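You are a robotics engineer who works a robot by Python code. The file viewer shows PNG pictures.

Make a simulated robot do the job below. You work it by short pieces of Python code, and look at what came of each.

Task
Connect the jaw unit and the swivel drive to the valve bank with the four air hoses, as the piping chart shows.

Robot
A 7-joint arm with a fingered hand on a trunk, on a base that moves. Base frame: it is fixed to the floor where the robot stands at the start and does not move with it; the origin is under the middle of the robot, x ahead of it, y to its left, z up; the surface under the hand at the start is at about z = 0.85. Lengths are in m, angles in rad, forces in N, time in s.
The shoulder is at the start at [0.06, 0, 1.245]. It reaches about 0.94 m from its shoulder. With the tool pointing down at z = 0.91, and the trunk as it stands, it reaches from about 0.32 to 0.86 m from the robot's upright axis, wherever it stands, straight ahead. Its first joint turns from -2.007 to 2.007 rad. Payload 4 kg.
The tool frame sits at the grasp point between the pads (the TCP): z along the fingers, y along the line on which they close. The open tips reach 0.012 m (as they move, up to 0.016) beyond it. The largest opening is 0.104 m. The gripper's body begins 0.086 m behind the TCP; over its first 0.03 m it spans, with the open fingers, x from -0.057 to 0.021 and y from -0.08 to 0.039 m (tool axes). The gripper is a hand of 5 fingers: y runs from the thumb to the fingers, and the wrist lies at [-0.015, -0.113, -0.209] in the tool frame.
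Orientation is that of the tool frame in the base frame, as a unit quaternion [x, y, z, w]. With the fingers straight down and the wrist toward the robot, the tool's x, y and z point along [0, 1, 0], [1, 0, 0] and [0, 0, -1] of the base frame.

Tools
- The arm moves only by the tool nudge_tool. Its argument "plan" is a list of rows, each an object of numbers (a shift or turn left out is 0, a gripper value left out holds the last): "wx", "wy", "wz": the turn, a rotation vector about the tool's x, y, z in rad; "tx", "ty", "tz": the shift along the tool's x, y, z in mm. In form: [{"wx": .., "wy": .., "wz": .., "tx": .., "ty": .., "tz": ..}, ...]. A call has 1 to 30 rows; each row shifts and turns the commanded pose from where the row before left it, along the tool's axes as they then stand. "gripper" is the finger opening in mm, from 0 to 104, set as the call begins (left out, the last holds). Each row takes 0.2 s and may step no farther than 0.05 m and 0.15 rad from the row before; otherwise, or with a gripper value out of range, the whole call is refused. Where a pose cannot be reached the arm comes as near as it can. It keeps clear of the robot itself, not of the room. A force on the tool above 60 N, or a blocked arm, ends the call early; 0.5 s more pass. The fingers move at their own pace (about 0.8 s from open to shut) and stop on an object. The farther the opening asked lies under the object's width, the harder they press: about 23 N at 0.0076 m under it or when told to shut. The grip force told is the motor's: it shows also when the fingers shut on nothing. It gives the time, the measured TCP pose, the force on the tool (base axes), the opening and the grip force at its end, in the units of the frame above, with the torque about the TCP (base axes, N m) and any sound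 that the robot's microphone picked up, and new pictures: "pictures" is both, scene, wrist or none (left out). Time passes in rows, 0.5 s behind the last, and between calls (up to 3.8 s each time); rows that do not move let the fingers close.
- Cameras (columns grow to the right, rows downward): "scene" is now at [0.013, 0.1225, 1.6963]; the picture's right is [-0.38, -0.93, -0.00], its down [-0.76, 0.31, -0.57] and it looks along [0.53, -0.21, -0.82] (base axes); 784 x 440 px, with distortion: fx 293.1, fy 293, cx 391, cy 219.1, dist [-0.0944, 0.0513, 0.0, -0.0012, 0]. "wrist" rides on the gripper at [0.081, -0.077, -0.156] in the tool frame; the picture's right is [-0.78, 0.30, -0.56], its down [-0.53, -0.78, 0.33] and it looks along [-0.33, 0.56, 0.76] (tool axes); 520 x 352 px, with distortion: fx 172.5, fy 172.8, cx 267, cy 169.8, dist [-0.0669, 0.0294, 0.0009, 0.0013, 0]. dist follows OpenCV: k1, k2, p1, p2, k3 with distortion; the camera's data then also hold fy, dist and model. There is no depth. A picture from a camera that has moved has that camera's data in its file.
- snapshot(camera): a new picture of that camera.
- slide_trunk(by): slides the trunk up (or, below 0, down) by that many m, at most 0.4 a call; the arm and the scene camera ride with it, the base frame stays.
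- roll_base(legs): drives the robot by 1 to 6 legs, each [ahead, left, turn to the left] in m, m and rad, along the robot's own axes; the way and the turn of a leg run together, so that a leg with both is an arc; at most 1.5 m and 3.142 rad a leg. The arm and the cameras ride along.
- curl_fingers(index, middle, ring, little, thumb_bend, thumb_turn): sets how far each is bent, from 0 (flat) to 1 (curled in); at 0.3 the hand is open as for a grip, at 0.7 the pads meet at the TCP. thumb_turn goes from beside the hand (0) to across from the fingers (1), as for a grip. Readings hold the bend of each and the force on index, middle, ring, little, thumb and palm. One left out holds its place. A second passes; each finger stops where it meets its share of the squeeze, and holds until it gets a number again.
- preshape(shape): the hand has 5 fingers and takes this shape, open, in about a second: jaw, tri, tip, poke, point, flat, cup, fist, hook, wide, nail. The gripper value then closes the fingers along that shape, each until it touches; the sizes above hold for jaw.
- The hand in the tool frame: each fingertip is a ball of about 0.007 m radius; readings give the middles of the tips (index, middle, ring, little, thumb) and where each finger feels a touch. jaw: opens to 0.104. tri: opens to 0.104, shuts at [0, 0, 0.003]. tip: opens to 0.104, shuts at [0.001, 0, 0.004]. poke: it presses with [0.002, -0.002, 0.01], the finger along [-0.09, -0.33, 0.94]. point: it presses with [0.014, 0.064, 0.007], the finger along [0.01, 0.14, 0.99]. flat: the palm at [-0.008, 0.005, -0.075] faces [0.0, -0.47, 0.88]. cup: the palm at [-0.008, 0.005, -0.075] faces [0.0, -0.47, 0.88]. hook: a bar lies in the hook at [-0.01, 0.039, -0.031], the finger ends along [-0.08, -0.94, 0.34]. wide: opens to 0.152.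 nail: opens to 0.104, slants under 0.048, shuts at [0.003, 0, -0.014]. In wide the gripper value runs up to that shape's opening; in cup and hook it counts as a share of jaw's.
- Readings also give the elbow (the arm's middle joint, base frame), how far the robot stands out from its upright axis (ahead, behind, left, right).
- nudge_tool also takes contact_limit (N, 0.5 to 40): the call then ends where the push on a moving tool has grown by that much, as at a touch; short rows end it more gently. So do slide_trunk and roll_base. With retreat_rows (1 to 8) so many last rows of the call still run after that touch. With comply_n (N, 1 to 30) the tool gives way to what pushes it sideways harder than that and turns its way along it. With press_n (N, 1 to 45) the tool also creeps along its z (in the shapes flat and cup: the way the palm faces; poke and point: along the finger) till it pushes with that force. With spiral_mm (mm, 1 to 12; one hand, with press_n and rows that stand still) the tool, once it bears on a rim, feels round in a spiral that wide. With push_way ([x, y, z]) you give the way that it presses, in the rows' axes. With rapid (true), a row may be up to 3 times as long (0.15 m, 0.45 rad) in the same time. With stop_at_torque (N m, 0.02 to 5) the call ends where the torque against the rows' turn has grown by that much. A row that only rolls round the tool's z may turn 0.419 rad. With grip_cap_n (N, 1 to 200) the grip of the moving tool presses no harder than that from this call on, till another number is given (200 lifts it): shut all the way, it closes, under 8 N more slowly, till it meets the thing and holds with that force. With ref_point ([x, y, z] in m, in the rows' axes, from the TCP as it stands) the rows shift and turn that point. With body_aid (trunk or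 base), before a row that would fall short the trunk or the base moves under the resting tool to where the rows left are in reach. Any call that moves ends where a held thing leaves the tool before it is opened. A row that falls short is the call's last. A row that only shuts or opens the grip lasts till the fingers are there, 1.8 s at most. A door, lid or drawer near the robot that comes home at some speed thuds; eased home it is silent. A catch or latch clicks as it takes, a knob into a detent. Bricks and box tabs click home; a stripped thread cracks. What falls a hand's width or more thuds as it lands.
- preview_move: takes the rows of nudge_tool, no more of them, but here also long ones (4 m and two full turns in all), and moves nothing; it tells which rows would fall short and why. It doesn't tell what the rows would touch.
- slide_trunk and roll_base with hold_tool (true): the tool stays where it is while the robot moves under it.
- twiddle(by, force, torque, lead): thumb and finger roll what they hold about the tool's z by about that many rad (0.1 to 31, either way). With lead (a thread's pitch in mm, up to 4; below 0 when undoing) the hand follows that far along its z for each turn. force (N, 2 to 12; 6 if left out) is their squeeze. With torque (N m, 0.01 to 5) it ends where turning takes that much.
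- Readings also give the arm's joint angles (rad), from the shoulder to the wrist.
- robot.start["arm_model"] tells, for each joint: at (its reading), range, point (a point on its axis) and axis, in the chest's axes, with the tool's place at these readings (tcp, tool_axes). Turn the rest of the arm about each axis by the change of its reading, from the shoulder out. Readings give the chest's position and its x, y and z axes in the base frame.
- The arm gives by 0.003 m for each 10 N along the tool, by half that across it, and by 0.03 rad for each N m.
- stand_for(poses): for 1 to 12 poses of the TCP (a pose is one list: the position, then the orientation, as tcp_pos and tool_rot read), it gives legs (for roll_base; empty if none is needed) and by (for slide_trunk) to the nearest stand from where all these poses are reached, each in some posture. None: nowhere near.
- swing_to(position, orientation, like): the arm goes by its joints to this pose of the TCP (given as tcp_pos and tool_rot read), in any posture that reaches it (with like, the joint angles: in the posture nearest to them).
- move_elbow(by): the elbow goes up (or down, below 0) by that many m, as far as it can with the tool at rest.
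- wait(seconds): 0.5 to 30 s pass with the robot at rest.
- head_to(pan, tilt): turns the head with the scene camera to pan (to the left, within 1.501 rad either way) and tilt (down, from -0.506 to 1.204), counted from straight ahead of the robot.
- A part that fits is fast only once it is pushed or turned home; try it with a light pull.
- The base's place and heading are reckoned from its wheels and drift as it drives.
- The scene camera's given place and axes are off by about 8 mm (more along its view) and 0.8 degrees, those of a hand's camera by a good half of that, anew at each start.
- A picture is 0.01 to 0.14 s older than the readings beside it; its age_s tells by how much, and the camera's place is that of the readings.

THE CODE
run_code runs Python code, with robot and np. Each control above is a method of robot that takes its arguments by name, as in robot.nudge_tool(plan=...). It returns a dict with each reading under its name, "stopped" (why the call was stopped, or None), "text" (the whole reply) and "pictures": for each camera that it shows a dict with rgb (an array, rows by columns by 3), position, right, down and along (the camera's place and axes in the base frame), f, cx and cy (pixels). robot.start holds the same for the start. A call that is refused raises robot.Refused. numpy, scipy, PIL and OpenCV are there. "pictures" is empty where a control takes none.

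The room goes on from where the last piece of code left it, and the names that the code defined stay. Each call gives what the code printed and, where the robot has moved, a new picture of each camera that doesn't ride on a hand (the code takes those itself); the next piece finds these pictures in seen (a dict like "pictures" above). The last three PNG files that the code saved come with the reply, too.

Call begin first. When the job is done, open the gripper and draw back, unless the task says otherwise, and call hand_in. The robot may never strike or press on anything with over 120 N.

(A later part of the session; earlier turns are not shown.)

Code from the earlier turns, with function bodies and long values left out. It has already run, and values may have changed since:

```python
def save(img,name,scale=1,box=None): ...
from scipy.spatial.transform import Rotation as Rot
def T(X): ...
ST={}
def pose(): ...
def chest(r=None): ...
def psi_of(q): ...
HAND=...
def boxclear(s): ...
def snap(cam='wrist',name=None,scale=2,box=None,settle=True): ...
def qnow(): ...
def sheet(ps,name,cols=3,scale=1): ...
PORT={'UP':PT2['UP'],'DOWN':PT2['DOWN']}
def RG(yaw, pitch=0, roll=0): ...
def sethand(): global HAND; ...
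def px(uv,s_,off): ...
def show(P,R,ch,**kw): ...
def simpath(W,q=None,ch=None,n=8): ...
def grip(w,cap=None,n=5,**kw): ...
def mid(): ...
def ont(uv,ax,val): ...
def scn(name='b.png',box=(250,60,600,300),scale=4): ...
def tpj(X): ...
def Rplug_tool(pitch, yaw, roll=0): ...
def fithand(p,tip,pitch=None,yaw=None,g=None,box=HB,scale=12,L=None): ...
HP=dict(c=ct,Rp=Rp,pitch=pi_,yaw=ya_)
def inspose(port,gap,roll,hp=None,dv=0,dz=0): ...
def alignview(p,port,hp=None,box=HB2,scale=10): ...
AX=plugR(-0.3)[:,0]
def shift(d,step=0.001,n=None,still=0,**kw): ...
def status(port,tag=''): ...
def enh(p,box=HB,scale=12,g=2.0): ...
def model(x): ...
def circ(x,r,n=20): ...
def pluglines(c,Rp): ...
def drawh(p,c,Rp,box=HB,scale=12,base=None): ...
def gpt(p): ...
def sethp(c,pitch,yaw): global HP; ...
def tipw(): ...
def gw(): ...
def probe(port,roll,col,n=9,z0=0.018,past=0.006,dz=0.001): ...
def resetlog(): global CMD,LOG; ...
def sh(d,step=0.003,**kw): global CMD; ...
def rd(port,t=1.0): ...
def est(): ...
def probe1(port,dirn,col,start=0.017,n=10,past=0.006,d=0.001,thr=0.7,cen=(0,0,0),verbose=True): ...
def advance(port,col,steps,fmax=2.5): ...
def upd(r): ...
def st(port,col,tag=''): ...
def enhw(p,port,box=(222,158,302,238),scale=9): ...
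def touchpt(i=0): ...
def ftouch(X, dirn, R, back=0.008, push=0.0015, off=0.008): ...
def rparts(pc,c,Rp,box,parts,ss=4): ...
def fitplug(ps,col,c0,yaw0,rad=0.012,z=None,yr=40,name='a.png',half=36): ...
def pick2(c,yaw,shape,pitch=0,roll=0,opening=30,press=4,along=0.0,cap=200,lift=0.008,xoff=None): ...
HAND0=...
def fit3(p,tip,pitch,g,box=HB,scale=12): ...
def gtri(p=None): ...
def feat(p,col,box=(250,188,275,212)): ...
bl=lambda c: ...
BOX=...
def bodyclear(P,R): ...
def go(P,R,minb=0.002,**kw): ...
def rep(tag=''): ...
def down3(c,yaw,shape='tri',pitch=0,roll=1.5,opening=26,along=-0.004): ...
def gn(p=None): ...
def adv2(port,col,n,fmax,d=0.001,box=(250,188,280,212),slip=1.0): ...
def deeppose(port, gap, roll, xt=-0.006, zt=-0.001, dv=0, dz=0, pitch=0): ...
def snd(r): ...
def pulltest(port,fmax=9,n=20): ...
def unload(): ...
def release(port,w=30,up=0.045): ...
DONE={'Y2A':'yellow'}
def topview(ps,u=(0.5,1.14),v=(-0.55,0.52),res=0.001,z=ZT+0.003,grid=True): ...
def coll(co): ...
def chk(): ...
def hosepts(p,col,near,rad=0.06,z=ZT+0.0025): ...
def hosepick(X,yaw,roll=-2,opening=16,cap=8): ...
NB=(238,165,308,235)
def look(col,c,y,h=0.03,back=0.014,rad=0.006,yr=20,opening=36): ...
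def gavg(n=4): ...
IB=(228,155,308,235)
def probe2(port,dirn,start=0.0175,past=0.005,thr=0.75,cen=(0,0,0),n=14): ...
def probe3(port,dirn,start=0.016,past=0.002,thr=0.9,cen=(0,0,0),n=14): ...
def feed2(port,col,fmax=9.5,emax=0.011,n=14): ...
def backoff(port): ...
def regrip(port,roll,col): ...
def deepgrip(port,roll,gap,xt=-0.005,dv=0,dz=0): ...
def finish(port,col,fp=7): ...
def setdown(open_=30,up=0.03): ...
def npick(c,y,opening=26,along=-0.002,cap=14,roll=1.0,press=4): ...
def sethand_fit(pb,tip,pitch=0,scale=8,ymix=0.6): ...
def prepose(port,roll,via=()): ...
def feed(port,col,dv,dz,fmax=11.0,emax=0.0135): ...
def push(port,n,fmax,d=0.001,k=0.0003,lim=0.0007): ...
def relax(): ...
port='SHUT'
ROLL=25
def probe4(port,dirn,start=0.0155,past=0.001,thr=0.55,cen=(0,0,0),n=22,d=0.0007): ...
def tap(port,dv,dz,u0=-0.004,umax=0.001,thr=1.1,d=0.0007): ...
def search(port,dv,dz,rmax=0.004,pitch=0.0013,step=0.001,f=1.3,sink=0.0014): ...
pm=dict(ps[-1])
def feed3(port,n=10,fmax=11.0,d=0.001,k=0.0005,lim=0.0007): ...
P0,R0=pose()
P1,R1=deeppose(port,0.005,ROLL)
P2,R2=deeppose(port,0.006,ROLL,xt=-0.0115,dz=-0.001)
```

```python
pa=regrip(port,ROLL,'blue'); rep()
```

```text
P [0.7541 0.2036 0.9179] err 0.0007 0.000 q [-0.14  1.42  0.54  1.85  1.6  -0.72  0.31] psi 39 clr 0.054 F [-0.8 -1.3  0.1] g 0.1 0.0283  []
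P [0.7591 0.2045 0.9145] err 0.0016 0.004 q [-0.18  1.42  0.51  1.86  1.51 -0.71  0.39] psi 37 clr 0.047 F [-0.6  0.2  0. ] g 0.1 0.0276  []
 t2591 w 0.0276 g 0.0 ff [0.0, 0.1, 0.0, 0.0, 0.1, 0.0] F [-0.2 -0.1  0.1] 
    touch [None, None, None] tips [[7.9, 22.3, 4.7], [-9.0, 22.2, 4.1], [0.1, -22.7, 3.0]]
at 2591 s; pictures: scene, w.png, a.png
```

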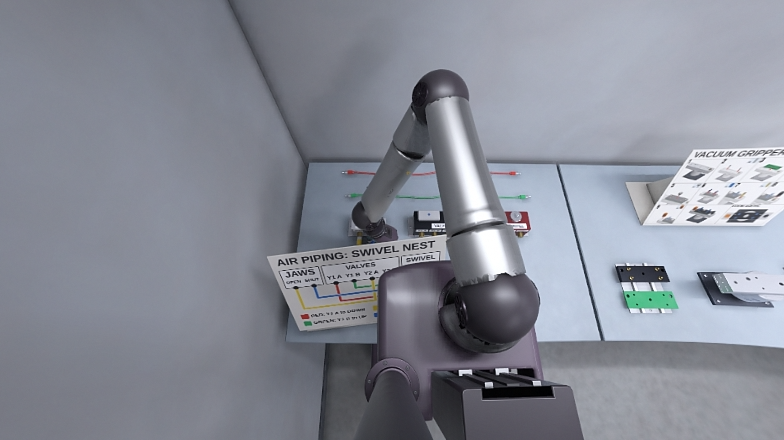

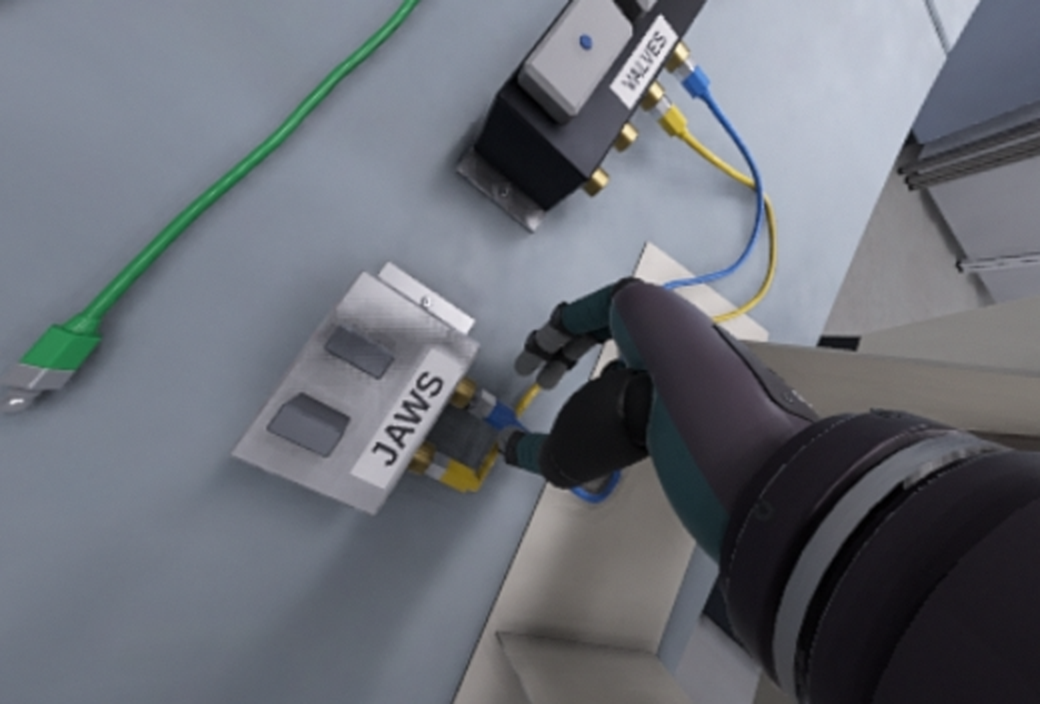

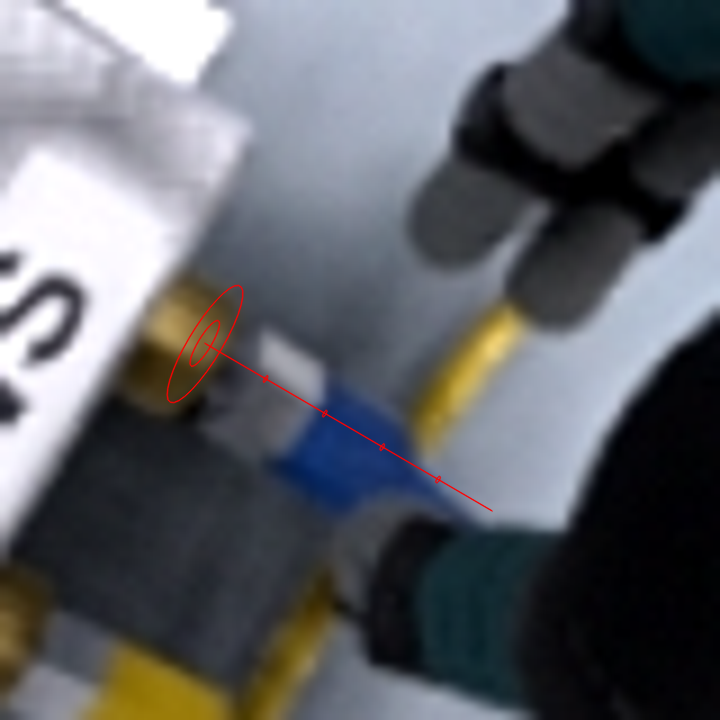

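```python
deepgrip(port,ROLL,0.006,-0.0115,dz=-0.001,dv=0.0005); unload()
```

```text
P [0.7511 0.2165 0.8826] err 0.0021 0.004 q [-0.23  1.51  0.5   1.78  1.49 -0.7   0.42] psi 39 clr 0.052 F [-0.8 -0.6  0.3] g 0.1 0.0276  []
soft t2600 w 0.0061 g 7.6 ff [4.4, 4.2, 0.1, 0.0, 8.2, 0.0] F [-0.8 -0.2  0.2] 
    touch [[9.0, 2.4, 3.0], [-7.4, 0.2, 2.9], [-0.1, -10.5, 2.8]] tips [[9.3, 7.9, 4.3], [-8.3, 3.7, 4.1], [0.8, -17.0, 3.3]]
firm t2601 w 0.0021 g 23.3 ff [14.6, 11.5, 0.1, 0.0, 25.1, 0.1] F [-1.3 -0.   1. ] 
    touch [[2.5, 2.9, 1.7], [-6.7, -1.5, 3.3], [-0.8, -11.8, 3.1]] tips [[4.1, 6.0, 2.9], [-9.1, 2.1, 3.9], [-0.5, -17.0, 3.3]]
unloaded [-0.4 -0.   0.3]
at 2602 s; pictures: scene, b.png
```

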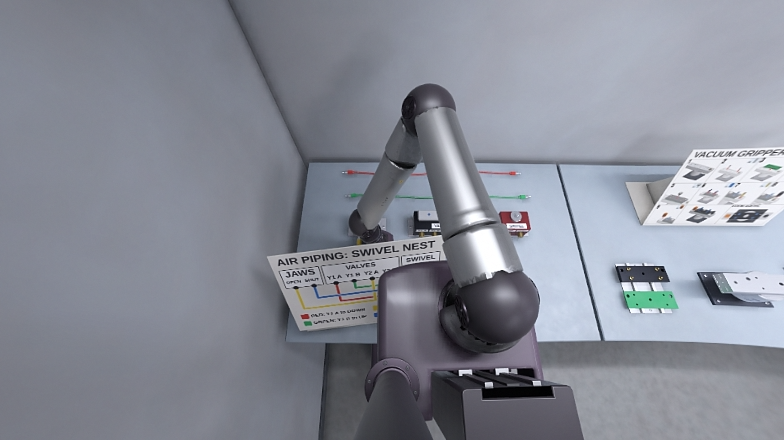

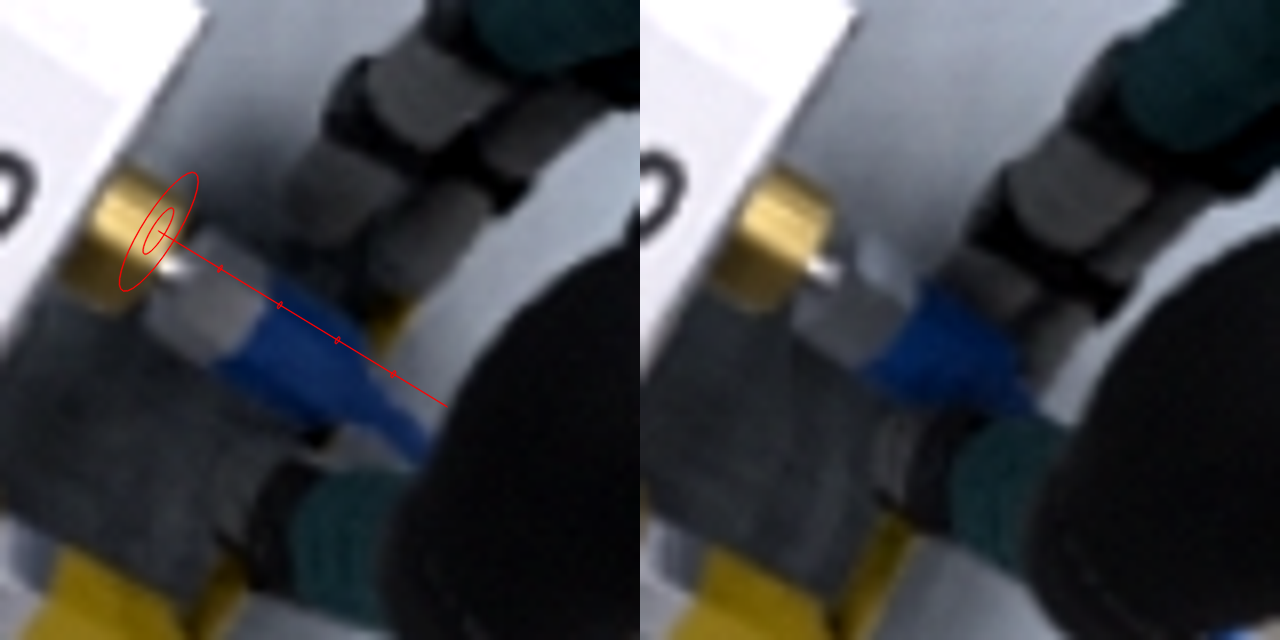

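```python
ok=push(port,26,28); print(ok); rep()
```

```text
[-30.2  -1.2  -2.4] F [-3.   0.7  0.1] 0.0018 [14.6, 12.0] 24.7 x [ 4.1 -9.1 -0.5]  
[-30.   -1.3  -2.3] F [-6.5  0.7 -0. ] 0.0018 [14.8, 13.1] 24.7 x [ 4.1 -9.1 -0.5]  
[-29.6  -1.4  -2.7] F [-8.7  0.7  0.1] 0.0017 [14.8, 13.9] 24.8 x [ 4.1 -9.1 -0.5]  
[-29.3  -1.8  -2.3] F [-10.9   0.1   0. ] 0.0017 [14.8, 15.4] 24.6 x [ 4.1 -9.1 -2. ]  
[-29.7  -2.7  -3.1] F [-12.5  -1.1   0.3] 0.0017 [15.2, 15.6] 24.5 x [ 4.1 -9.1 -2. ]  
[-29.6  -2.9  -3. ] F [-13.2  -0.4   0.1] 0.0017 [15.0, 15.8] 24.6 x [ 4.1 -9.1 -2. ]  
[-29.1  -2.5  -3.8] F [-13.8  -0.4  -0.4] 0.0017 [14.7, 16.5] 24.7 x [ 4.1 -8.7 -2. ]  
[-28.6  -2.5  -4. ] F [-15.6  -0.8  -0.3] 0.0017 [14.8, 17.0] 24.6 x [ 2.  -8.7 -2. ]  
[-27.6  -2.2  -2.6] F [-16.6  -1.7  -0.1] 0.0017 [15.5, 17.8] 24.3 x [ 2.  -8.7 -2.2]  
   >> {'heard': 'snap'}
[-23.5  -3.3  -3.1] F [-15.9  -0.6   0.3] 0.0017 [14.9, 16.5] 24.6 x [ 2.  -8.7 -3.3] {'heard': 'snap'} 
True
 t2612 w 0.0017 g 23.1 ff [14.9, 16.5, 0.0, 0.0, 24.6, 0.0] F [-15.9  -0.6   0.3] 
    touch [[1.7, 2.8, 3.3], [-6.7, -0.3, 2.3], [-2.7, -12.0, 2.9]] tips [[2.0, 6.0, 3.1], [-8.7, 2.9, 3.3], [-3.3, -15.8, 3.3]]
at 2612 s; pictures: scene, a.png
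```

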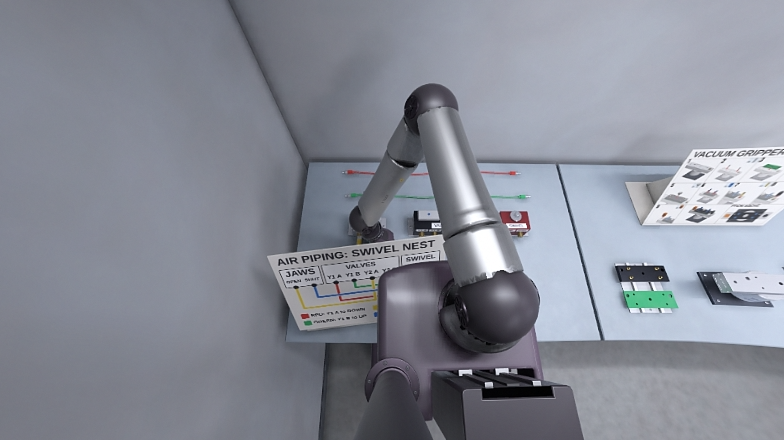

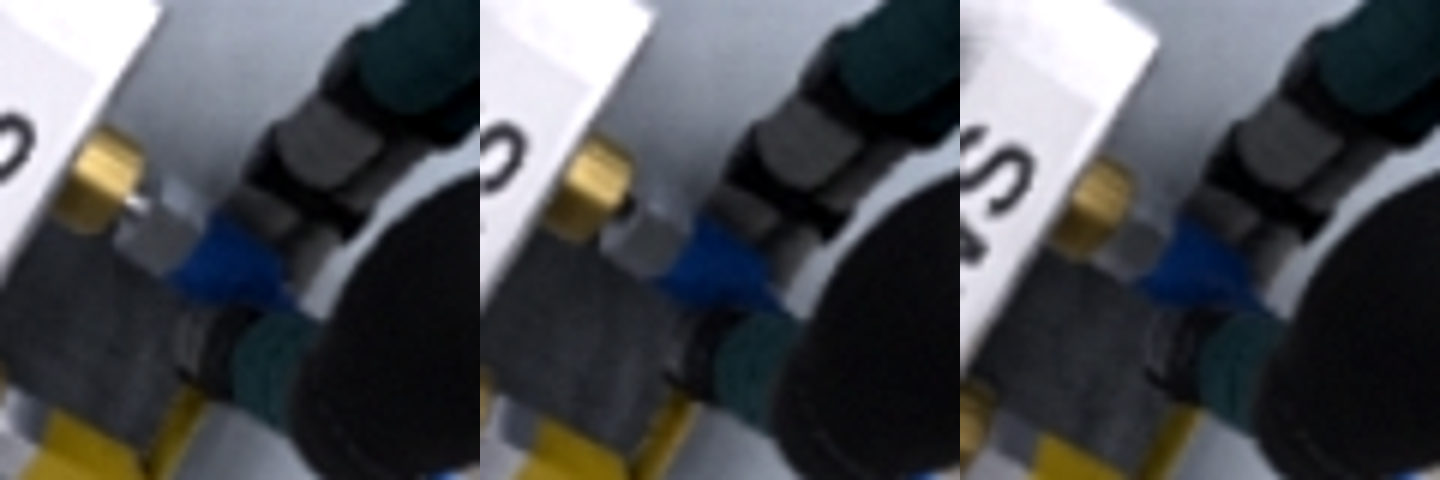

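```python
def pulltest(port,fmax=9,n=20):
    out=[]
    for i in range(n):
        F=T(ST['r']['mean force']); d=0.003 if F[0]<-7 else 0.0015
        lat=np.clip(np.where(np.abs(F)>0.8,F,0)*0.0003,-0.0007,0.0007)*[0,1,1]
        r=shift(-AX*d+lat,n=2,still=3); ex=snd(r); F=T(r['mean force']); P,R=pose(); p=snap(settle=False); out.append(p)
        print(((P-PORT[port])*1000).round(1),'F',F.round(1),r['gripper_width'],ex or '')
        if F[0]>fmax or r['gripper_width']<0.0003: break
    return out
p=finish(port,'blue',fp=6); print(DONE)
```

```text
[-23.7  -3.4  -3.1] F [-8.6 -0.6 -0. ] 0.0017 
[-24.   -3.2  -2.9] F [-3.4 -1.1  0. ] 0.0017 
[-24.9  -1.7  -3.6] F [-0.8 -0.9  0.6] 0.0017 
[-25.3  -1.9  -3.3] F [ 2.6 -0.5 -0. ] 0.0017 
[-25.9  -2.3  -1.4] F [ 6.3 -0.2  0.9] 0.0017 
unloaded [1.6 0.1 0.8]
P [0.746 0.2   0.917] err 0.0010 0.000 q [-0.19  1.42  0.5   1.9   1.47 -0.7   0.46] psi 37 clr 0.035 F [0.3 0.6 0.1] g 0.0 0.0302  []
{'Y2A': 'yellow', 'OPEN': 'yellow', 'Y2B': 'blue', 'SHUT': 'blue'}
at 2627 s; pictures: scene, w.png, a.png
```

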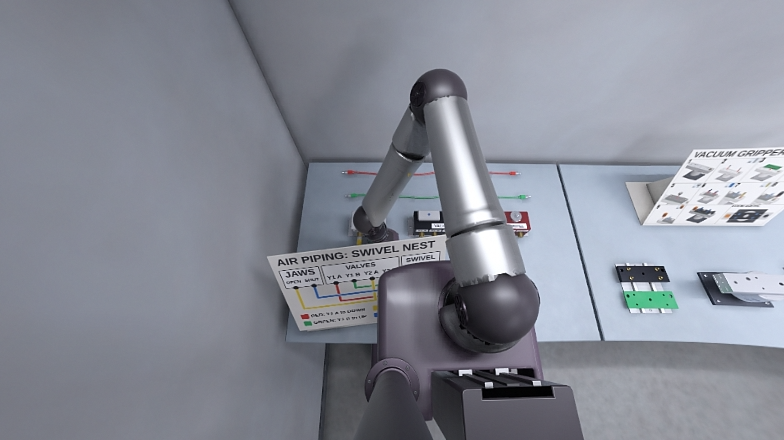

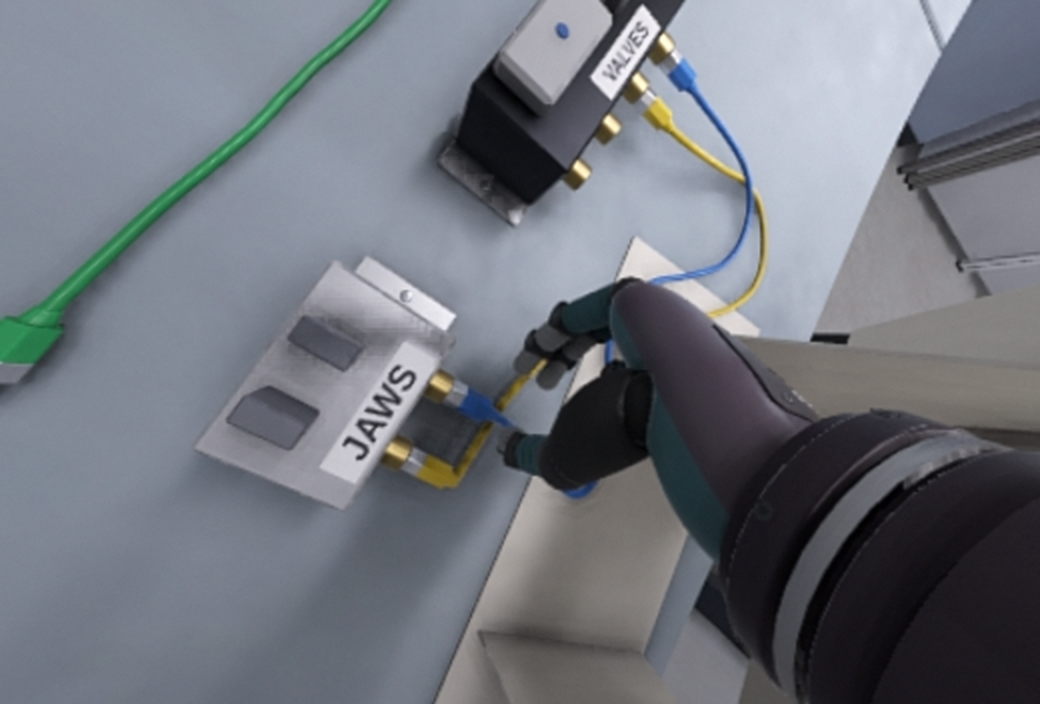

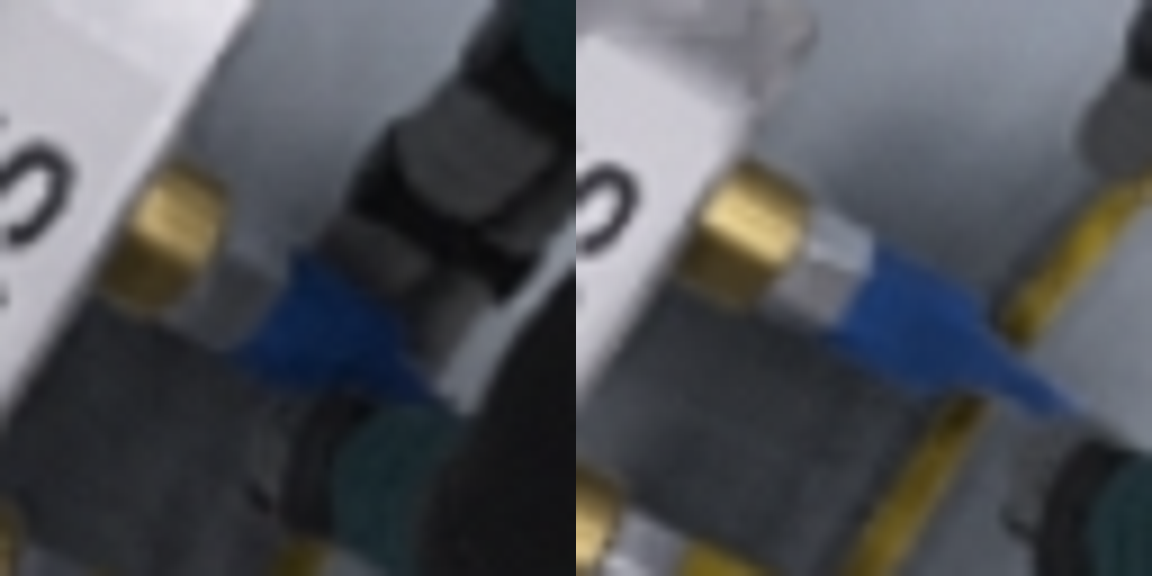

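```python
print(BOX); print(HAND0)
save(enh(pm,(230,120,340,260),8),'a.png')
```

```text
[((0.798, 0.193, 0.85), (0.868, 0.292, 0.925)), ((0.83, 0.215, 0.85), (0.86, 0.268, 0.947)), ((0.797, -0.112, 0.85), (0.875, 0.08, 0.923)), ((0.82, -0.105, 0.85), (0.87, 0.07, 0.937)), ((0.797, -0.328, 0.85), (0.872, -0.232, 0.923)), ((0.825, -0.296, 0.85), (0.86, -0.26, 0.942))]
[[ 0.081 -0.077 -0.156  0.032]
 [ 0.04  -0.075 -0.155  0.02 ]
 [-0.015 -0.071 -0.153  0.042]
 [-0.015 -0.045 -0.12   0.035]
 [-0.035 -0.005 -0.09   0.026]
 [ 0.    -0.005 -0.09   0.026]
 [-0.04   0.012 -0.06   0.022]
 [ 0.     0.02  -0.06   0.022]]
at 2627 s; pictures: a.png
```

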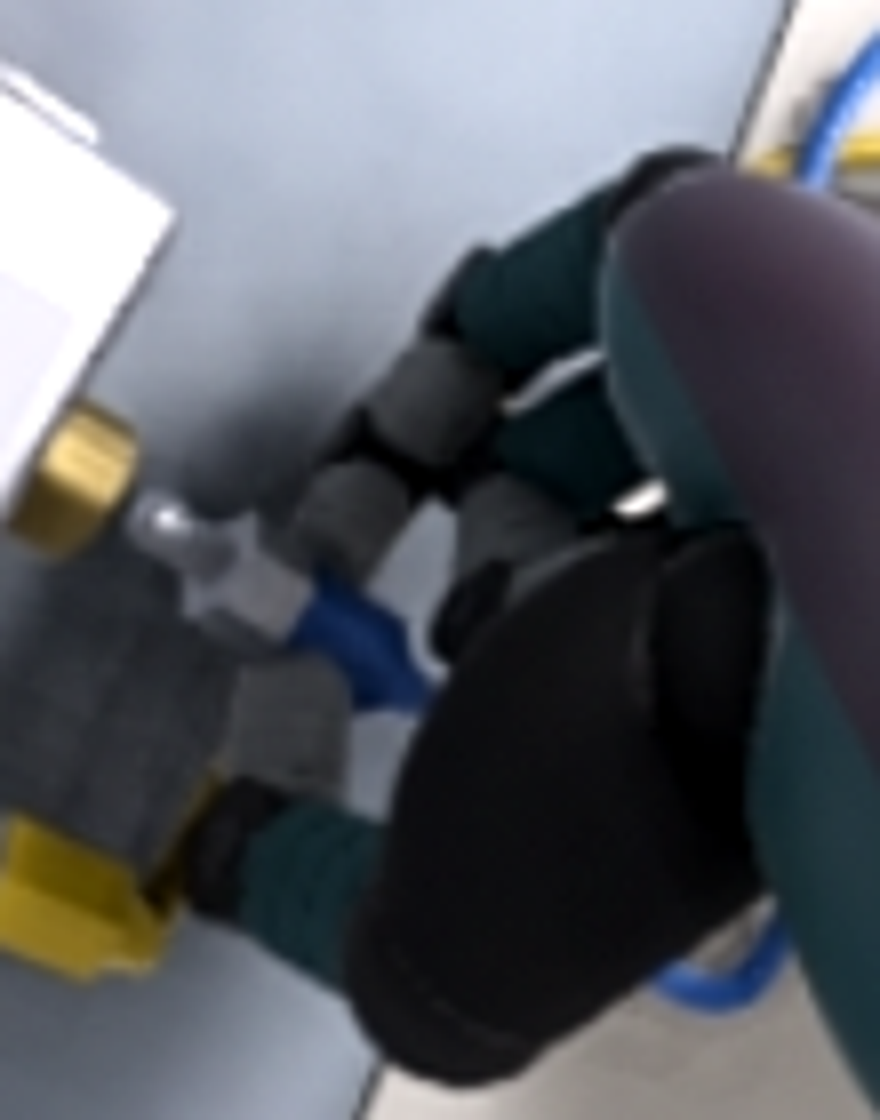

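```python
for nm,uv,x in [('tip',(335,545),0.004),('DIP',(385,455),0.006),('PIP',(480,315),0.009),('MCP',(680,210),0.013),('ttip',(290,700),0.001),('IP',(225,850),0.004),('IPb',(225,850),0.010)]:
    print(nm,(ont(px(uv,8,(230,120)),0,x)*1000).round(1))
sethp([0.004,-0.001,-0.014],0,-1.5); ch=chest()
for po in ['Y1B','Y1A','UP','DOWN']:
    for ro in [-10,0,10,25]:
        P,R=inspose(po,0.015,ro); P2,R2=deeppose(po,-0.002,ro,xt=-0.0115)
        print(po,ro,'body %.3f %.3f'%(bodyclear(P,R),bodyclear(P2,R2)),show(P,R,ch,flips=(1,-1)))
```

```text
tip [  4.    9.8 -15. ]
DIP [  6.   20.3 -24.1]
PIP [  9.   34.  -42.2]
MCP [ 13.   25.2 -81.5]
ttip [  1.  -11.5 -11.5]
IP [  4.  -33.7 -14. ]
IPb [ 10.  -37.5 -25.8]
Y1B -10 body 0.042 0.025  c0.016 psi0 [-0.5  1.6 -0.   1.8 -1.2  0.7 -2.9] (26, 9) box0.042| c0.016 psi0 [-0.5  1.6 -0.   1.8  2.  -0.7  0.3] (26, 9) box0.042|
Y1B 0 body 0.042 0.024  c0.024 psi0 [-0.4  1.5  0.   1.9 -1.4  0.6 -2.7] (26, 9) box0.042| c0.024 psi0 [-0.4  1.5  0.   1.9  1.7 -0.6  0.4] (26, 9) box0.042|
Y1B 10 body 0.041 0.022  c0.029 psi0 [-0.3  1.5 -0.   1.9 -1.8  0.5 -2.5] (23, 9) box0.041| c0.029 psi0 [-0.3  1.5 -0.   1.9  1.3 -0.5  0.7] (23, 9) box0.041|
Y1B 25 body 0.041 0.018  c0.026 psi40 [ 0.5  1.6  0.4  2.  -2.2  0.8 -2.8] (21, 9) box0.041| c0.027 psi50 [ 0.6  1.6  0.5  2.   0.9 -0.9  0.2] (21, 24) box0.041|
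Y1A -10 body 0.043 0.025  c0.017 psi10 [-0.5  1.6  0.1  1.7 -1.2  0.9 -2.9] (27, 9) box0.043| c0.017 psi0 [-0.7  1.6 -0.   1.7  2.2 -0.7  0.2] (27, 9) box0.043|
Y1A 0 body 0.042 0.024  c0.019 psi0 [-0.6  1.5  0.   1.8 -1.2  0.6 -2.8] (27, 9) box0.042| c0.019 psi0 [-0.6  1.5  0.   1.8  1.9 -0.6  0.3] (27, 9) box0.042|
Y1A 10 body 0.042 0.022  c0.020 psi0 [-0.5  1.5  0.   1.9 -1.6  0.4 -2.6] (26, 9) box0.042| c0.020 psi0 [-0.5  1.5  0.   1.9  1.6 -0.4  0.6] (26, 9) box0.042|
Y1A 25 body 0.041 0.019  c0.026 psi10 [-0.1  1.5  0.1  2.  -2.3  0.4 -2.2] (20, 9) box0.041| c0.026 psi10 [-0.1  1.5  0.1  2.   0.9 -0.4  0.9] (20, 9) box0.041|
UP -10 body 0.043 0.026  c0.115 psi0 [ 0.5  1.6  0.   1.8 -2.2  0.9 -2.8] (23, 9) box0.044| c0.115 psi0 [ 0.5  1.6  0.   1.8  1.  -0.9  0.3] (23, 9) box0.044|
UP 0 body 0.043 0.025  c0.137 psi0 [ 0.6  1.5  0.   1.8 -2.3  0.8 -2.9] (23, 24) box0.043| c0.137 psi0 [ 0.6  1.5  0.   1.8  0.8 -0.8  0.3] (23, 24) box0.043|
UP 10 body 0.043 0.023  c0.166 psi-10 [ 0.5  1.5 -0.1  1.8 -2.5  0.5 -2.7] (19, 24) box0.043| c0.166 psi0 [ 0.7  1.5  0.   1.8  0.8 -0.6  0.2] (23, 24) box0.043|
UP 25 body 0.042 0.020  c0.219 psi10 [ 0.9  1.4  0.1  1.8 -2.2  0.3  2.9] (23, 24) box0.042| c0.217 psi0 [ 0.8  1.4  0.   1.8  0.7 -0.2  0.1] (2, 24) box0.042|
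DOWN -10 body 0.044 0.027  c0.149 psi-10 [ 0.5  1.6 -0.1  1.8 -2.2  0.8 -2.8] (18, 9) box0.044| c0.152 psi0 [ 0.6  1.6  0.   1.8  0.9 -0.9  0.2] (23, 24) box0.044|
DOWN 0 body 0.044 0.025  c0.175 psi-10 [ 0.6  1.5 -0.1  1.8 -2.4  0.6 -2.8] (19, 24) box0.044| c0.177 psi0 [ 0.7  1.5 -0.   1.8  0.8 -0.7  0.2] (23, 24) box0.044|
DOWN 10 body 0.043 0.023  c0.204 psi-10 [ 0.6  1.5 -0.1  1.8 -2.5  0.4 -2.8] (3, 24) box0.043| c0.208 psi0 [ 0.8  1.4 -0.   1.8  0.8 -0.5  0.1] (23, 24) box0.043|
DOWN 25 body 0.044 0.024  c0.221 psi0 [ 0.9  1.4 -0.   1.7 -2.1  0.2  2.8] (2, 24) box0.044| c0.221 psi0 [ 0.9  1.4 -0.   1.7  1.  -0.2 -0.3] (2, 24) box0.044|
at 2627 s; pictures: none, as the robot has not moved
```

```python
P0,R0=pose(); print(qnow().round(2))
W=[(np.array([0.775,0.195,0.98]),R0),(np.array([0.87,0.20,1.0]),RG(20,0,10)),(np.array([0.94,0.26,0.98]),RG(65,0,0)),(np.array([0.96,0.287,0.885]),RG(105,0,0))]
q=simpath(W)
for (P,R) in W: print('%.3f'%bodyclear(P,R),end=' ')
```

```text
[-0.19  1.42  0.5   1.9   1.47 -0.7   0.46]
[0.775 0.195 0.98 ] clear 0.034 chest 0.109 margin 0.68 |q6|min 0.70 [-0.09  1.24  0.58  1.97  1.64 -0.74  0.26] psi 36 (23, 24)
[0.87 0.2  1.  ] clear 0.064 chest 0.138 margin 0.72 |q6|min 0.78 [-0.19  1.25  0.57  1.69  1.76 -1.04 -0.27] psi 34 (23, 24)
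[0.94 0.26 0.98] clear 0.112 chest 0.140 margin 0.97 |q6|min 0.91 [-0.36  1.31  0.44  1.56  1.32 -0.91 -0.64] psi 27 (23, 24)
[0.96  0.287 0.885] clear 0.112 chest 0.109 margin 1.10 |q6|min 0.55 [-0.32  1.53  0.32  1.4   0.61 -0.55 -0.67] psi 23 (18, 37)
0.090 0.097 0.097 0.049
at 2627 s; pictures: none, as the robot has not moved
```

```python
go(*W[0],step=0.012); upd(robot.preshape(shape='nail')); grip(36,cap=200); sethand()
go(*W[1],step=0.02); go(*W[2],step=0.02)
p=snap('wrist','w.png',2)
c,y=fitplug([p],'green',np.array([0.958,0.30]),105,rad=0.012,yr=30,name='a.png')
s=scn()
```

```text
P [0.7733 0.195  0.9809] err 0.0019 0.000 q [-0.1   1.24  0.58  1.97  1.64 -0.74  0.27] psi 36 clr 0.051 F [-0.7  0.4 -0.4] g 0.1 0.0302  []
P [0.871  0.2011 0.9992] err 0.0017 0.007 q [-0.2   1.25  0.58  1.68  1.77 -1.05 -0.27] psi 34 clr 0.132 F [0.6 0.  0.3] g 0.0 0.0364  []
P [0.9408 0.2603 0.9815] err 0.0017 0.005 q [-0.36  1.31  0.44  1.57  1.32 -0.91 -0.64] psi 27 clr 0.111 F [ 0.3  0.4 -0.9] g 0.0 0.0364  []
green fit [0.9589 0.304  0.8578] yaw 97.8 cost -126
at 2638 s; pictures: scene, w.png, a.png, b.png
```

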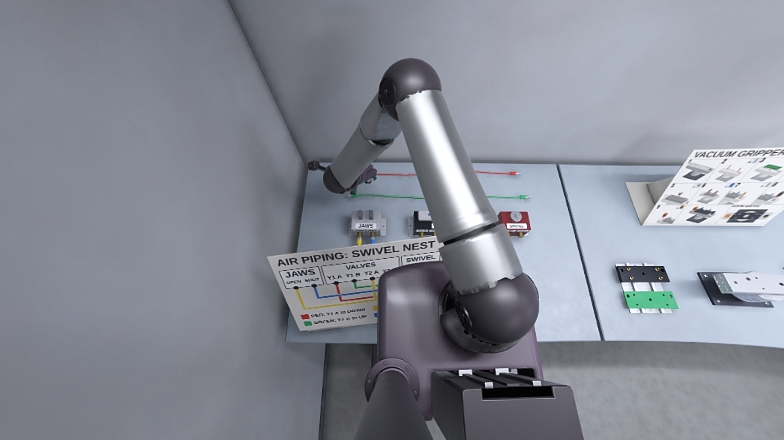

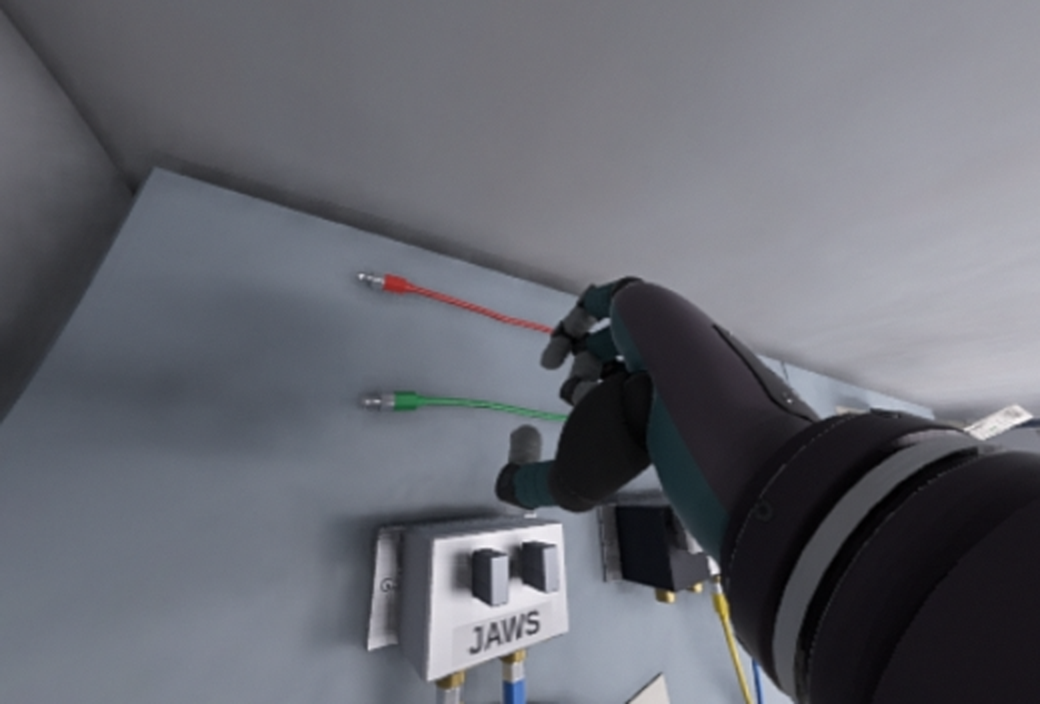

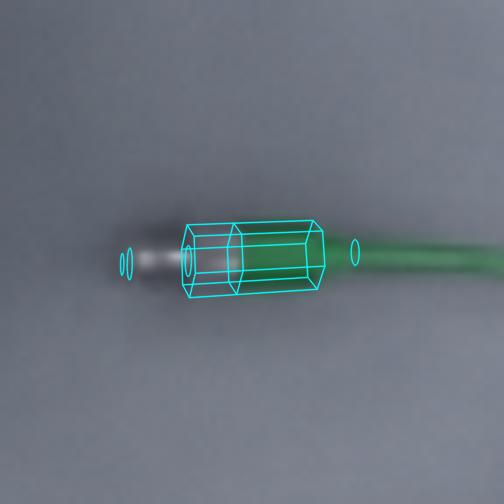

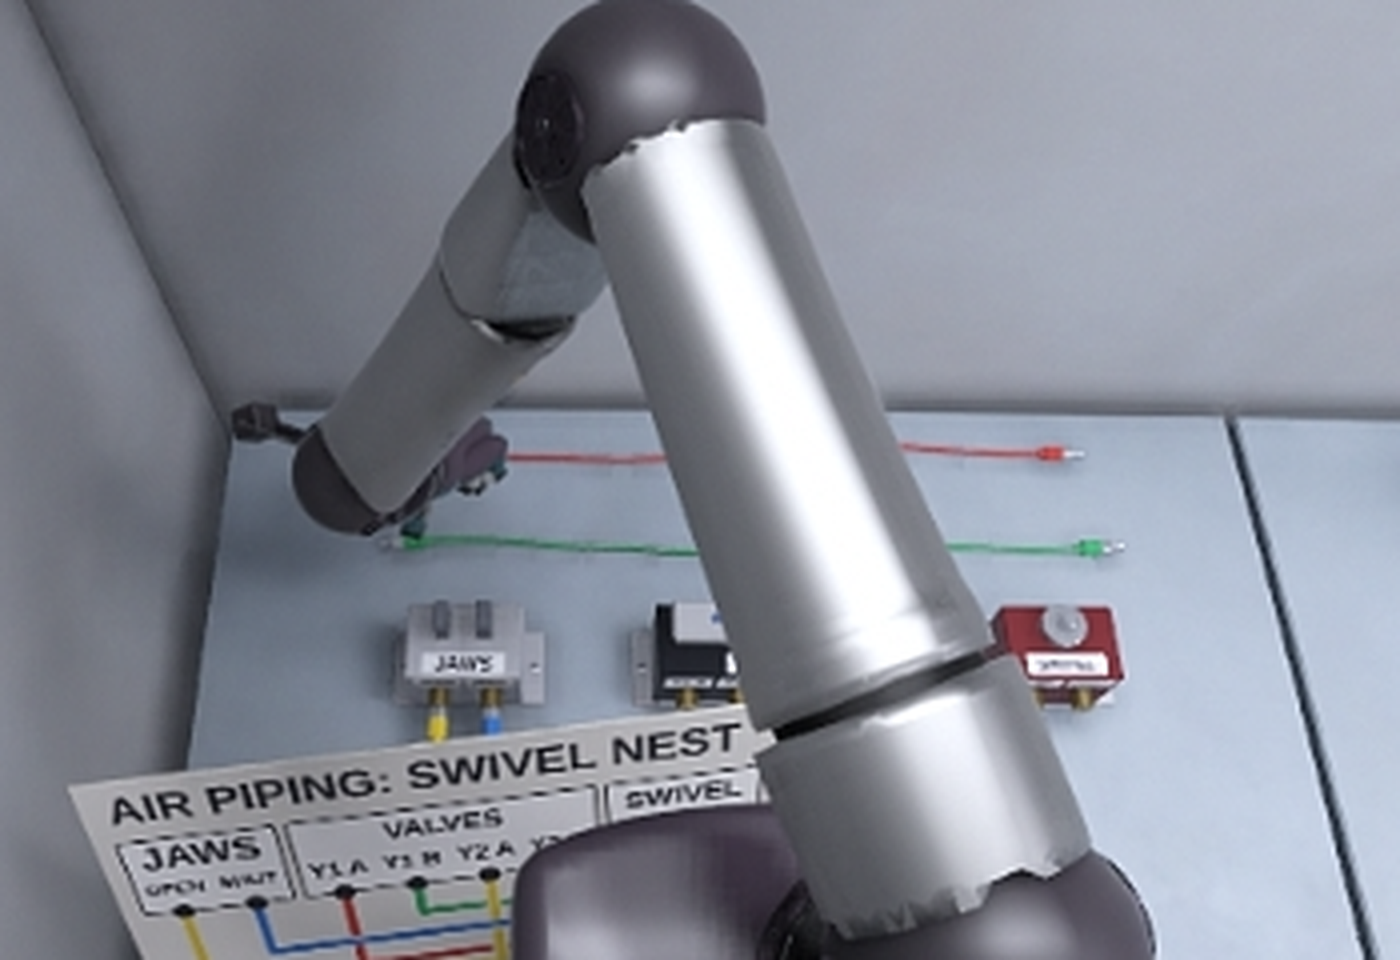

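```python
p,c,y=look('green',c,96); print(qnow().round(2))
```

```text
P [0.9587 0.2894 0.8714] err 0.0016 0.007 q [-0.38  1.57  0.31  1.35  0.8  -0.61 -0.66] psi 22 clr 0.116 F [ 0.3 -1.2 -0.4] g 0.1 0.0364  []
green fit [0.9597 0.303  0.8578] yaw 95.4 cost -243
[-0.38  1.57  0.31  1.35  0.8  -0.61 -0.66]
at 2642 s; pictures: scene, c.png
```

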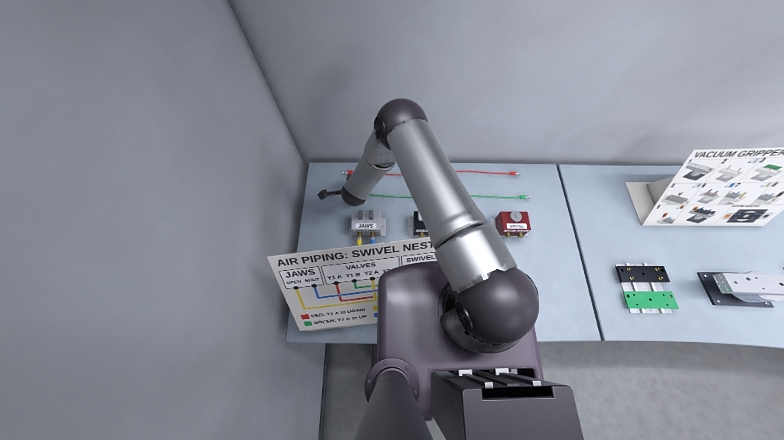

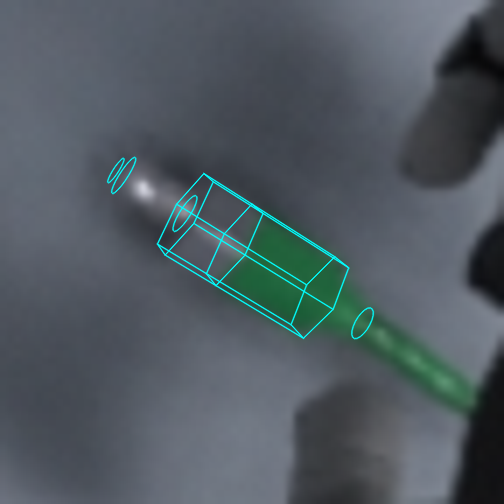

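```python
pa,pb=npick(c,y,opening=25,along=-0.0025,roll=0.5,press=3.5)
```

```text
P [0.9587 0.2975 0.8628] err 0.0012 0.007 q [-0.4   1.59  0.31  1.3   0.83 -0.59 -0.68] psi 22 clr 0.107 F [ 0.1  0.1 -0.3] g 0.0 0.0254  []
down t2652 w 0.0249 g 0.1 ff [4.0, 0.0, 0.0, 0.1, 0.0, 0.1] F [0.2 0.2 3. ] 
    touch [[5.2, 14.7, -7.0], None, None] tips [[1.9, 20.3, -13.8], [-8.1, -3.6, -47.0], [1.8, -20.3, -14.8]]
shut t2654 w 0.0128 g 5.1 ff [6.2, 0.0, 0.0, 0.1, 5.1, 0.0] F [ 0.1 -0.2  3. ] 
    touch [[4.8, 10.3, -13.6], None, [3.1, -7.1, -13.7]] tips [[2.1, 11.5, -14.8], [-8.9, -2.7, -56.8], [3.2, -13.3, -15.4]]
firm 22.7 [18.6, 0.0, 0.0, 0.0, 18.6, 0.0] [[0.0032, 0.0064, -0.0146], None, None, None, [0.0029, -0.0081, -0.0137]] [0.0048, 0.0115, -0.0133] [0.0026, -0.013, -0.016]
firm t2657 w 0.0088 g 14.8 ff [13.4, 0.1, 0.1, 0.1, 13.4, 0.0] F [ 0.1 -0.  -0.3] 
    touch [[2.9, 5.9, -15.4], None, [3.2, -7.5, -13.6]] tips [[4.1, 9.9, -13.8], [-8.8, -3.0, -57.6], [2.2, -13.2, -15.4]]
at 2657 s; pictures: scene, a.png
```

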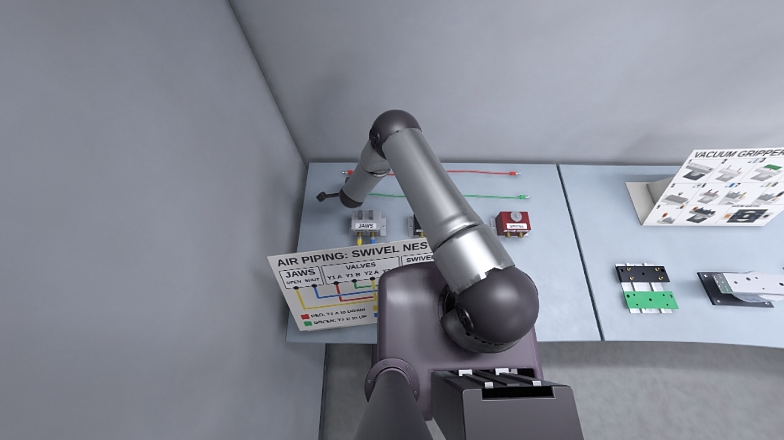

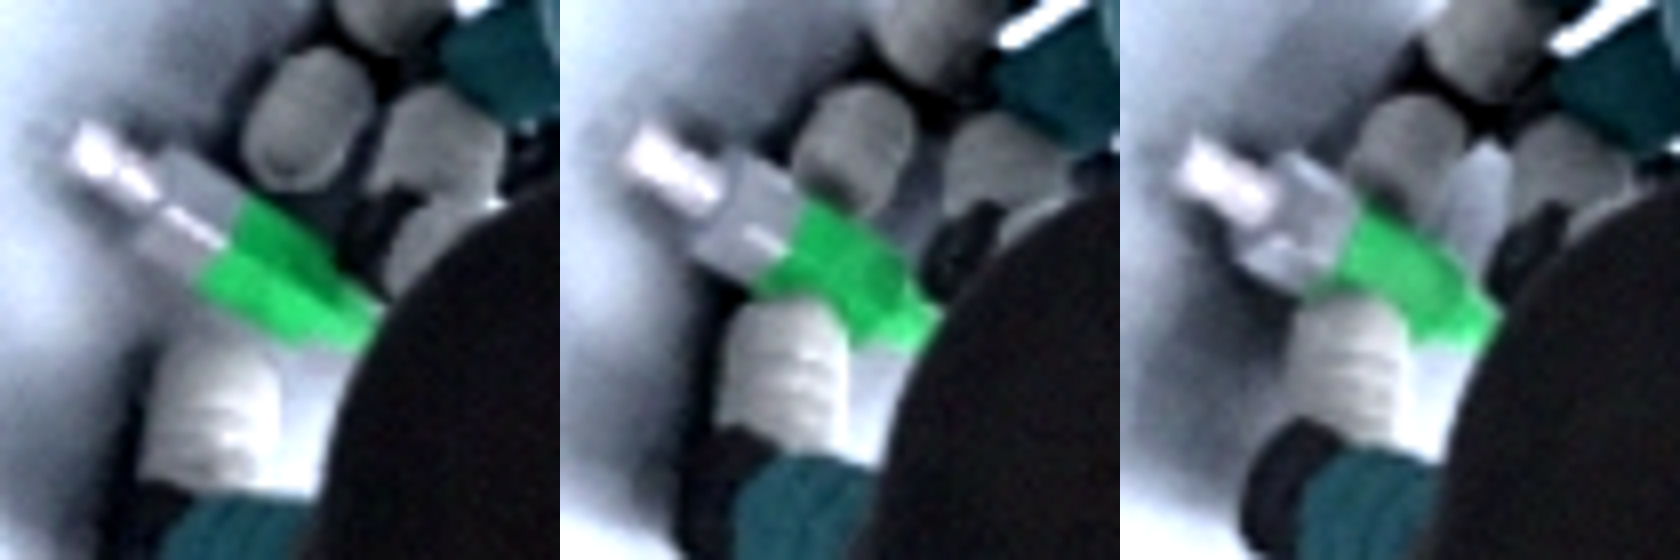

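```python
sethand_fit(pb,(62,152))
save(drawh(pb,HP['c'],HP['Rp'],NB,8),'a.png')
port='Y1B'; ROLL=3
W=[(np.array([0.95,0.29,0.955]),RG(80)),(np.array([0.92,0.20,0.97]),RG(40)),(np.array([0.86,0.13,0.955]),RG(5,0,10)),(np.array([0.78,0.115,0.92]),RG(0,0,10)),(np.array([0.75,0.05,0.895]),RG(0,0,5)),inspose(port,0.015,ROLL)]
q=simpath(W)
P0,R0=pose()
for (P,R) in W:
    rv=Rot.from_matrix(R0.T@R).as_rotvec(); print('%.3f'%min(boxclear(np.array([np.r_[P0+(P-P0)*s_+R0@Rot.from_rotvec(rv*s_).as_matrix()@h[:3],h[3]] for h in HAND])) for s_ in np.linspace(0.2,1,9)),end=' '); P0,R0=P,R
```

```text
pitch 0.0 yaw -3.2 ahead 0.0022 tip [ 0.0327 -0.0028 -0.0147]
[ 0.0031 -0.0011 -0.0147] [ 0.0053 -0.0016 -0.0147] -2.5259590931223777
[0.95  0.29  0.955] clear 0.095 chest 0.093 margin 1.11 |q6|min 0.61 [-0.41  1.36  0.37  1.5   1.16 -0.76 -0.7 ] psi 24 (20, 24)
[0.92 0.2  0.97] clear 0.101 chest 0.131 margin 0.98 |q6|min 0.80 [-0.32  1.33  0.43  1.57  1.55 -1.03 -0.42] psi 27 (21, 24)
[0.86  0.13  0.955] clear 0.129 chest 0.140 margin 0.94 |q6|min 0.95 [-0.1   1.32  0.48  1.71  1.76 -0.95 -0.09] psi 31 (23, 24)
[0.78  0.115 0.92 ] clear 0.048 chest 0.134 margin 0.80 |q6|min 0.87 [-0.16  1.4   0.42  1.85  1.64 -0.87  0.25] psi 31 (30, 24)
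[0.75  0.05  0.895] clear 0.036 chest 0.123 margin 0.75 |q6|min 0.85 [-0.16  1.47  0.3   1.91  1.5  -0.85  0.39] psi 25 (26, 9)
[0.7333 0.0041 0.8721] clear 0.025 chest 0.114 margin 0.75 |q6|min 0.81 [-0.12  1.55  0.22  1.9   1.42 -0.81  0.47] psi 20 (23, 9)
0.025 0.056 0.043 0.018 0.012 0.025
at 2659 s; pictures: scene, a.png
```

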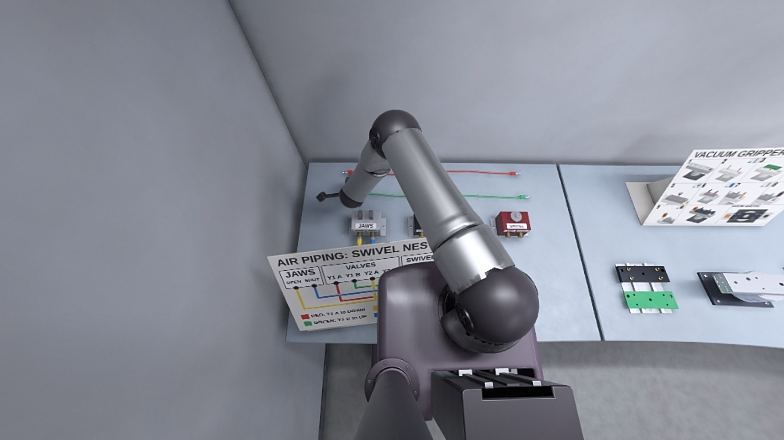

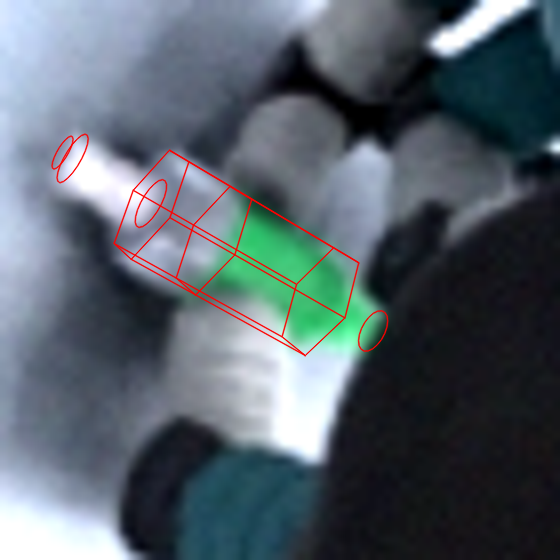

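```python
for P,R in W[:3]: go(P,R,step=0.008,astep=0.05)
p=snap('wrist','w.png',2); rep(); s=scn()
```

```text
P [0.9493 0.2902 0.9561] err 0.0013 0.003 q [-0.41  1.36  0.37  1.5   1.16 -0.76 -0.7 ] psi 23 clr 0.094 F [-0.6 -0.4 -0.1] g 13.9 0.0085  []
P [0.9191 0.1986 0.9681] err 0.0026 0.005 q [-0.32  1.34  0.44  1.57  1.54 -1.03 -0.41] psi 28 clr 0.135 F [-0.6  0.1 -0.3] g 14.1 0.0085  []
P [0.8608 0.131  0.9563] err 0.0019 0.006 q [-0.1   1.33  0.49  1.7   1.75 -0.96 -0.09] psi 31 clr 0.130 F [-0.6  0.6 -0.7] g 13.8 0.0085  []
 t2669 w 0.0085 g 14.3 ff [11.2, 0.0, 0.0, 0.0, 11.3, 0.0] F [-0.4  0.  -0.4] 
    touch [[3.2, 5.4, -15.0], None, [3.2, -7.6, -13.5]] tips [[3.1, 10.1, -13.9], [-8.8, -3.0, -57.6], [2.9, -12.5, -15.2]]
at 2669 s; pictures: scene, w.png, b.png
```

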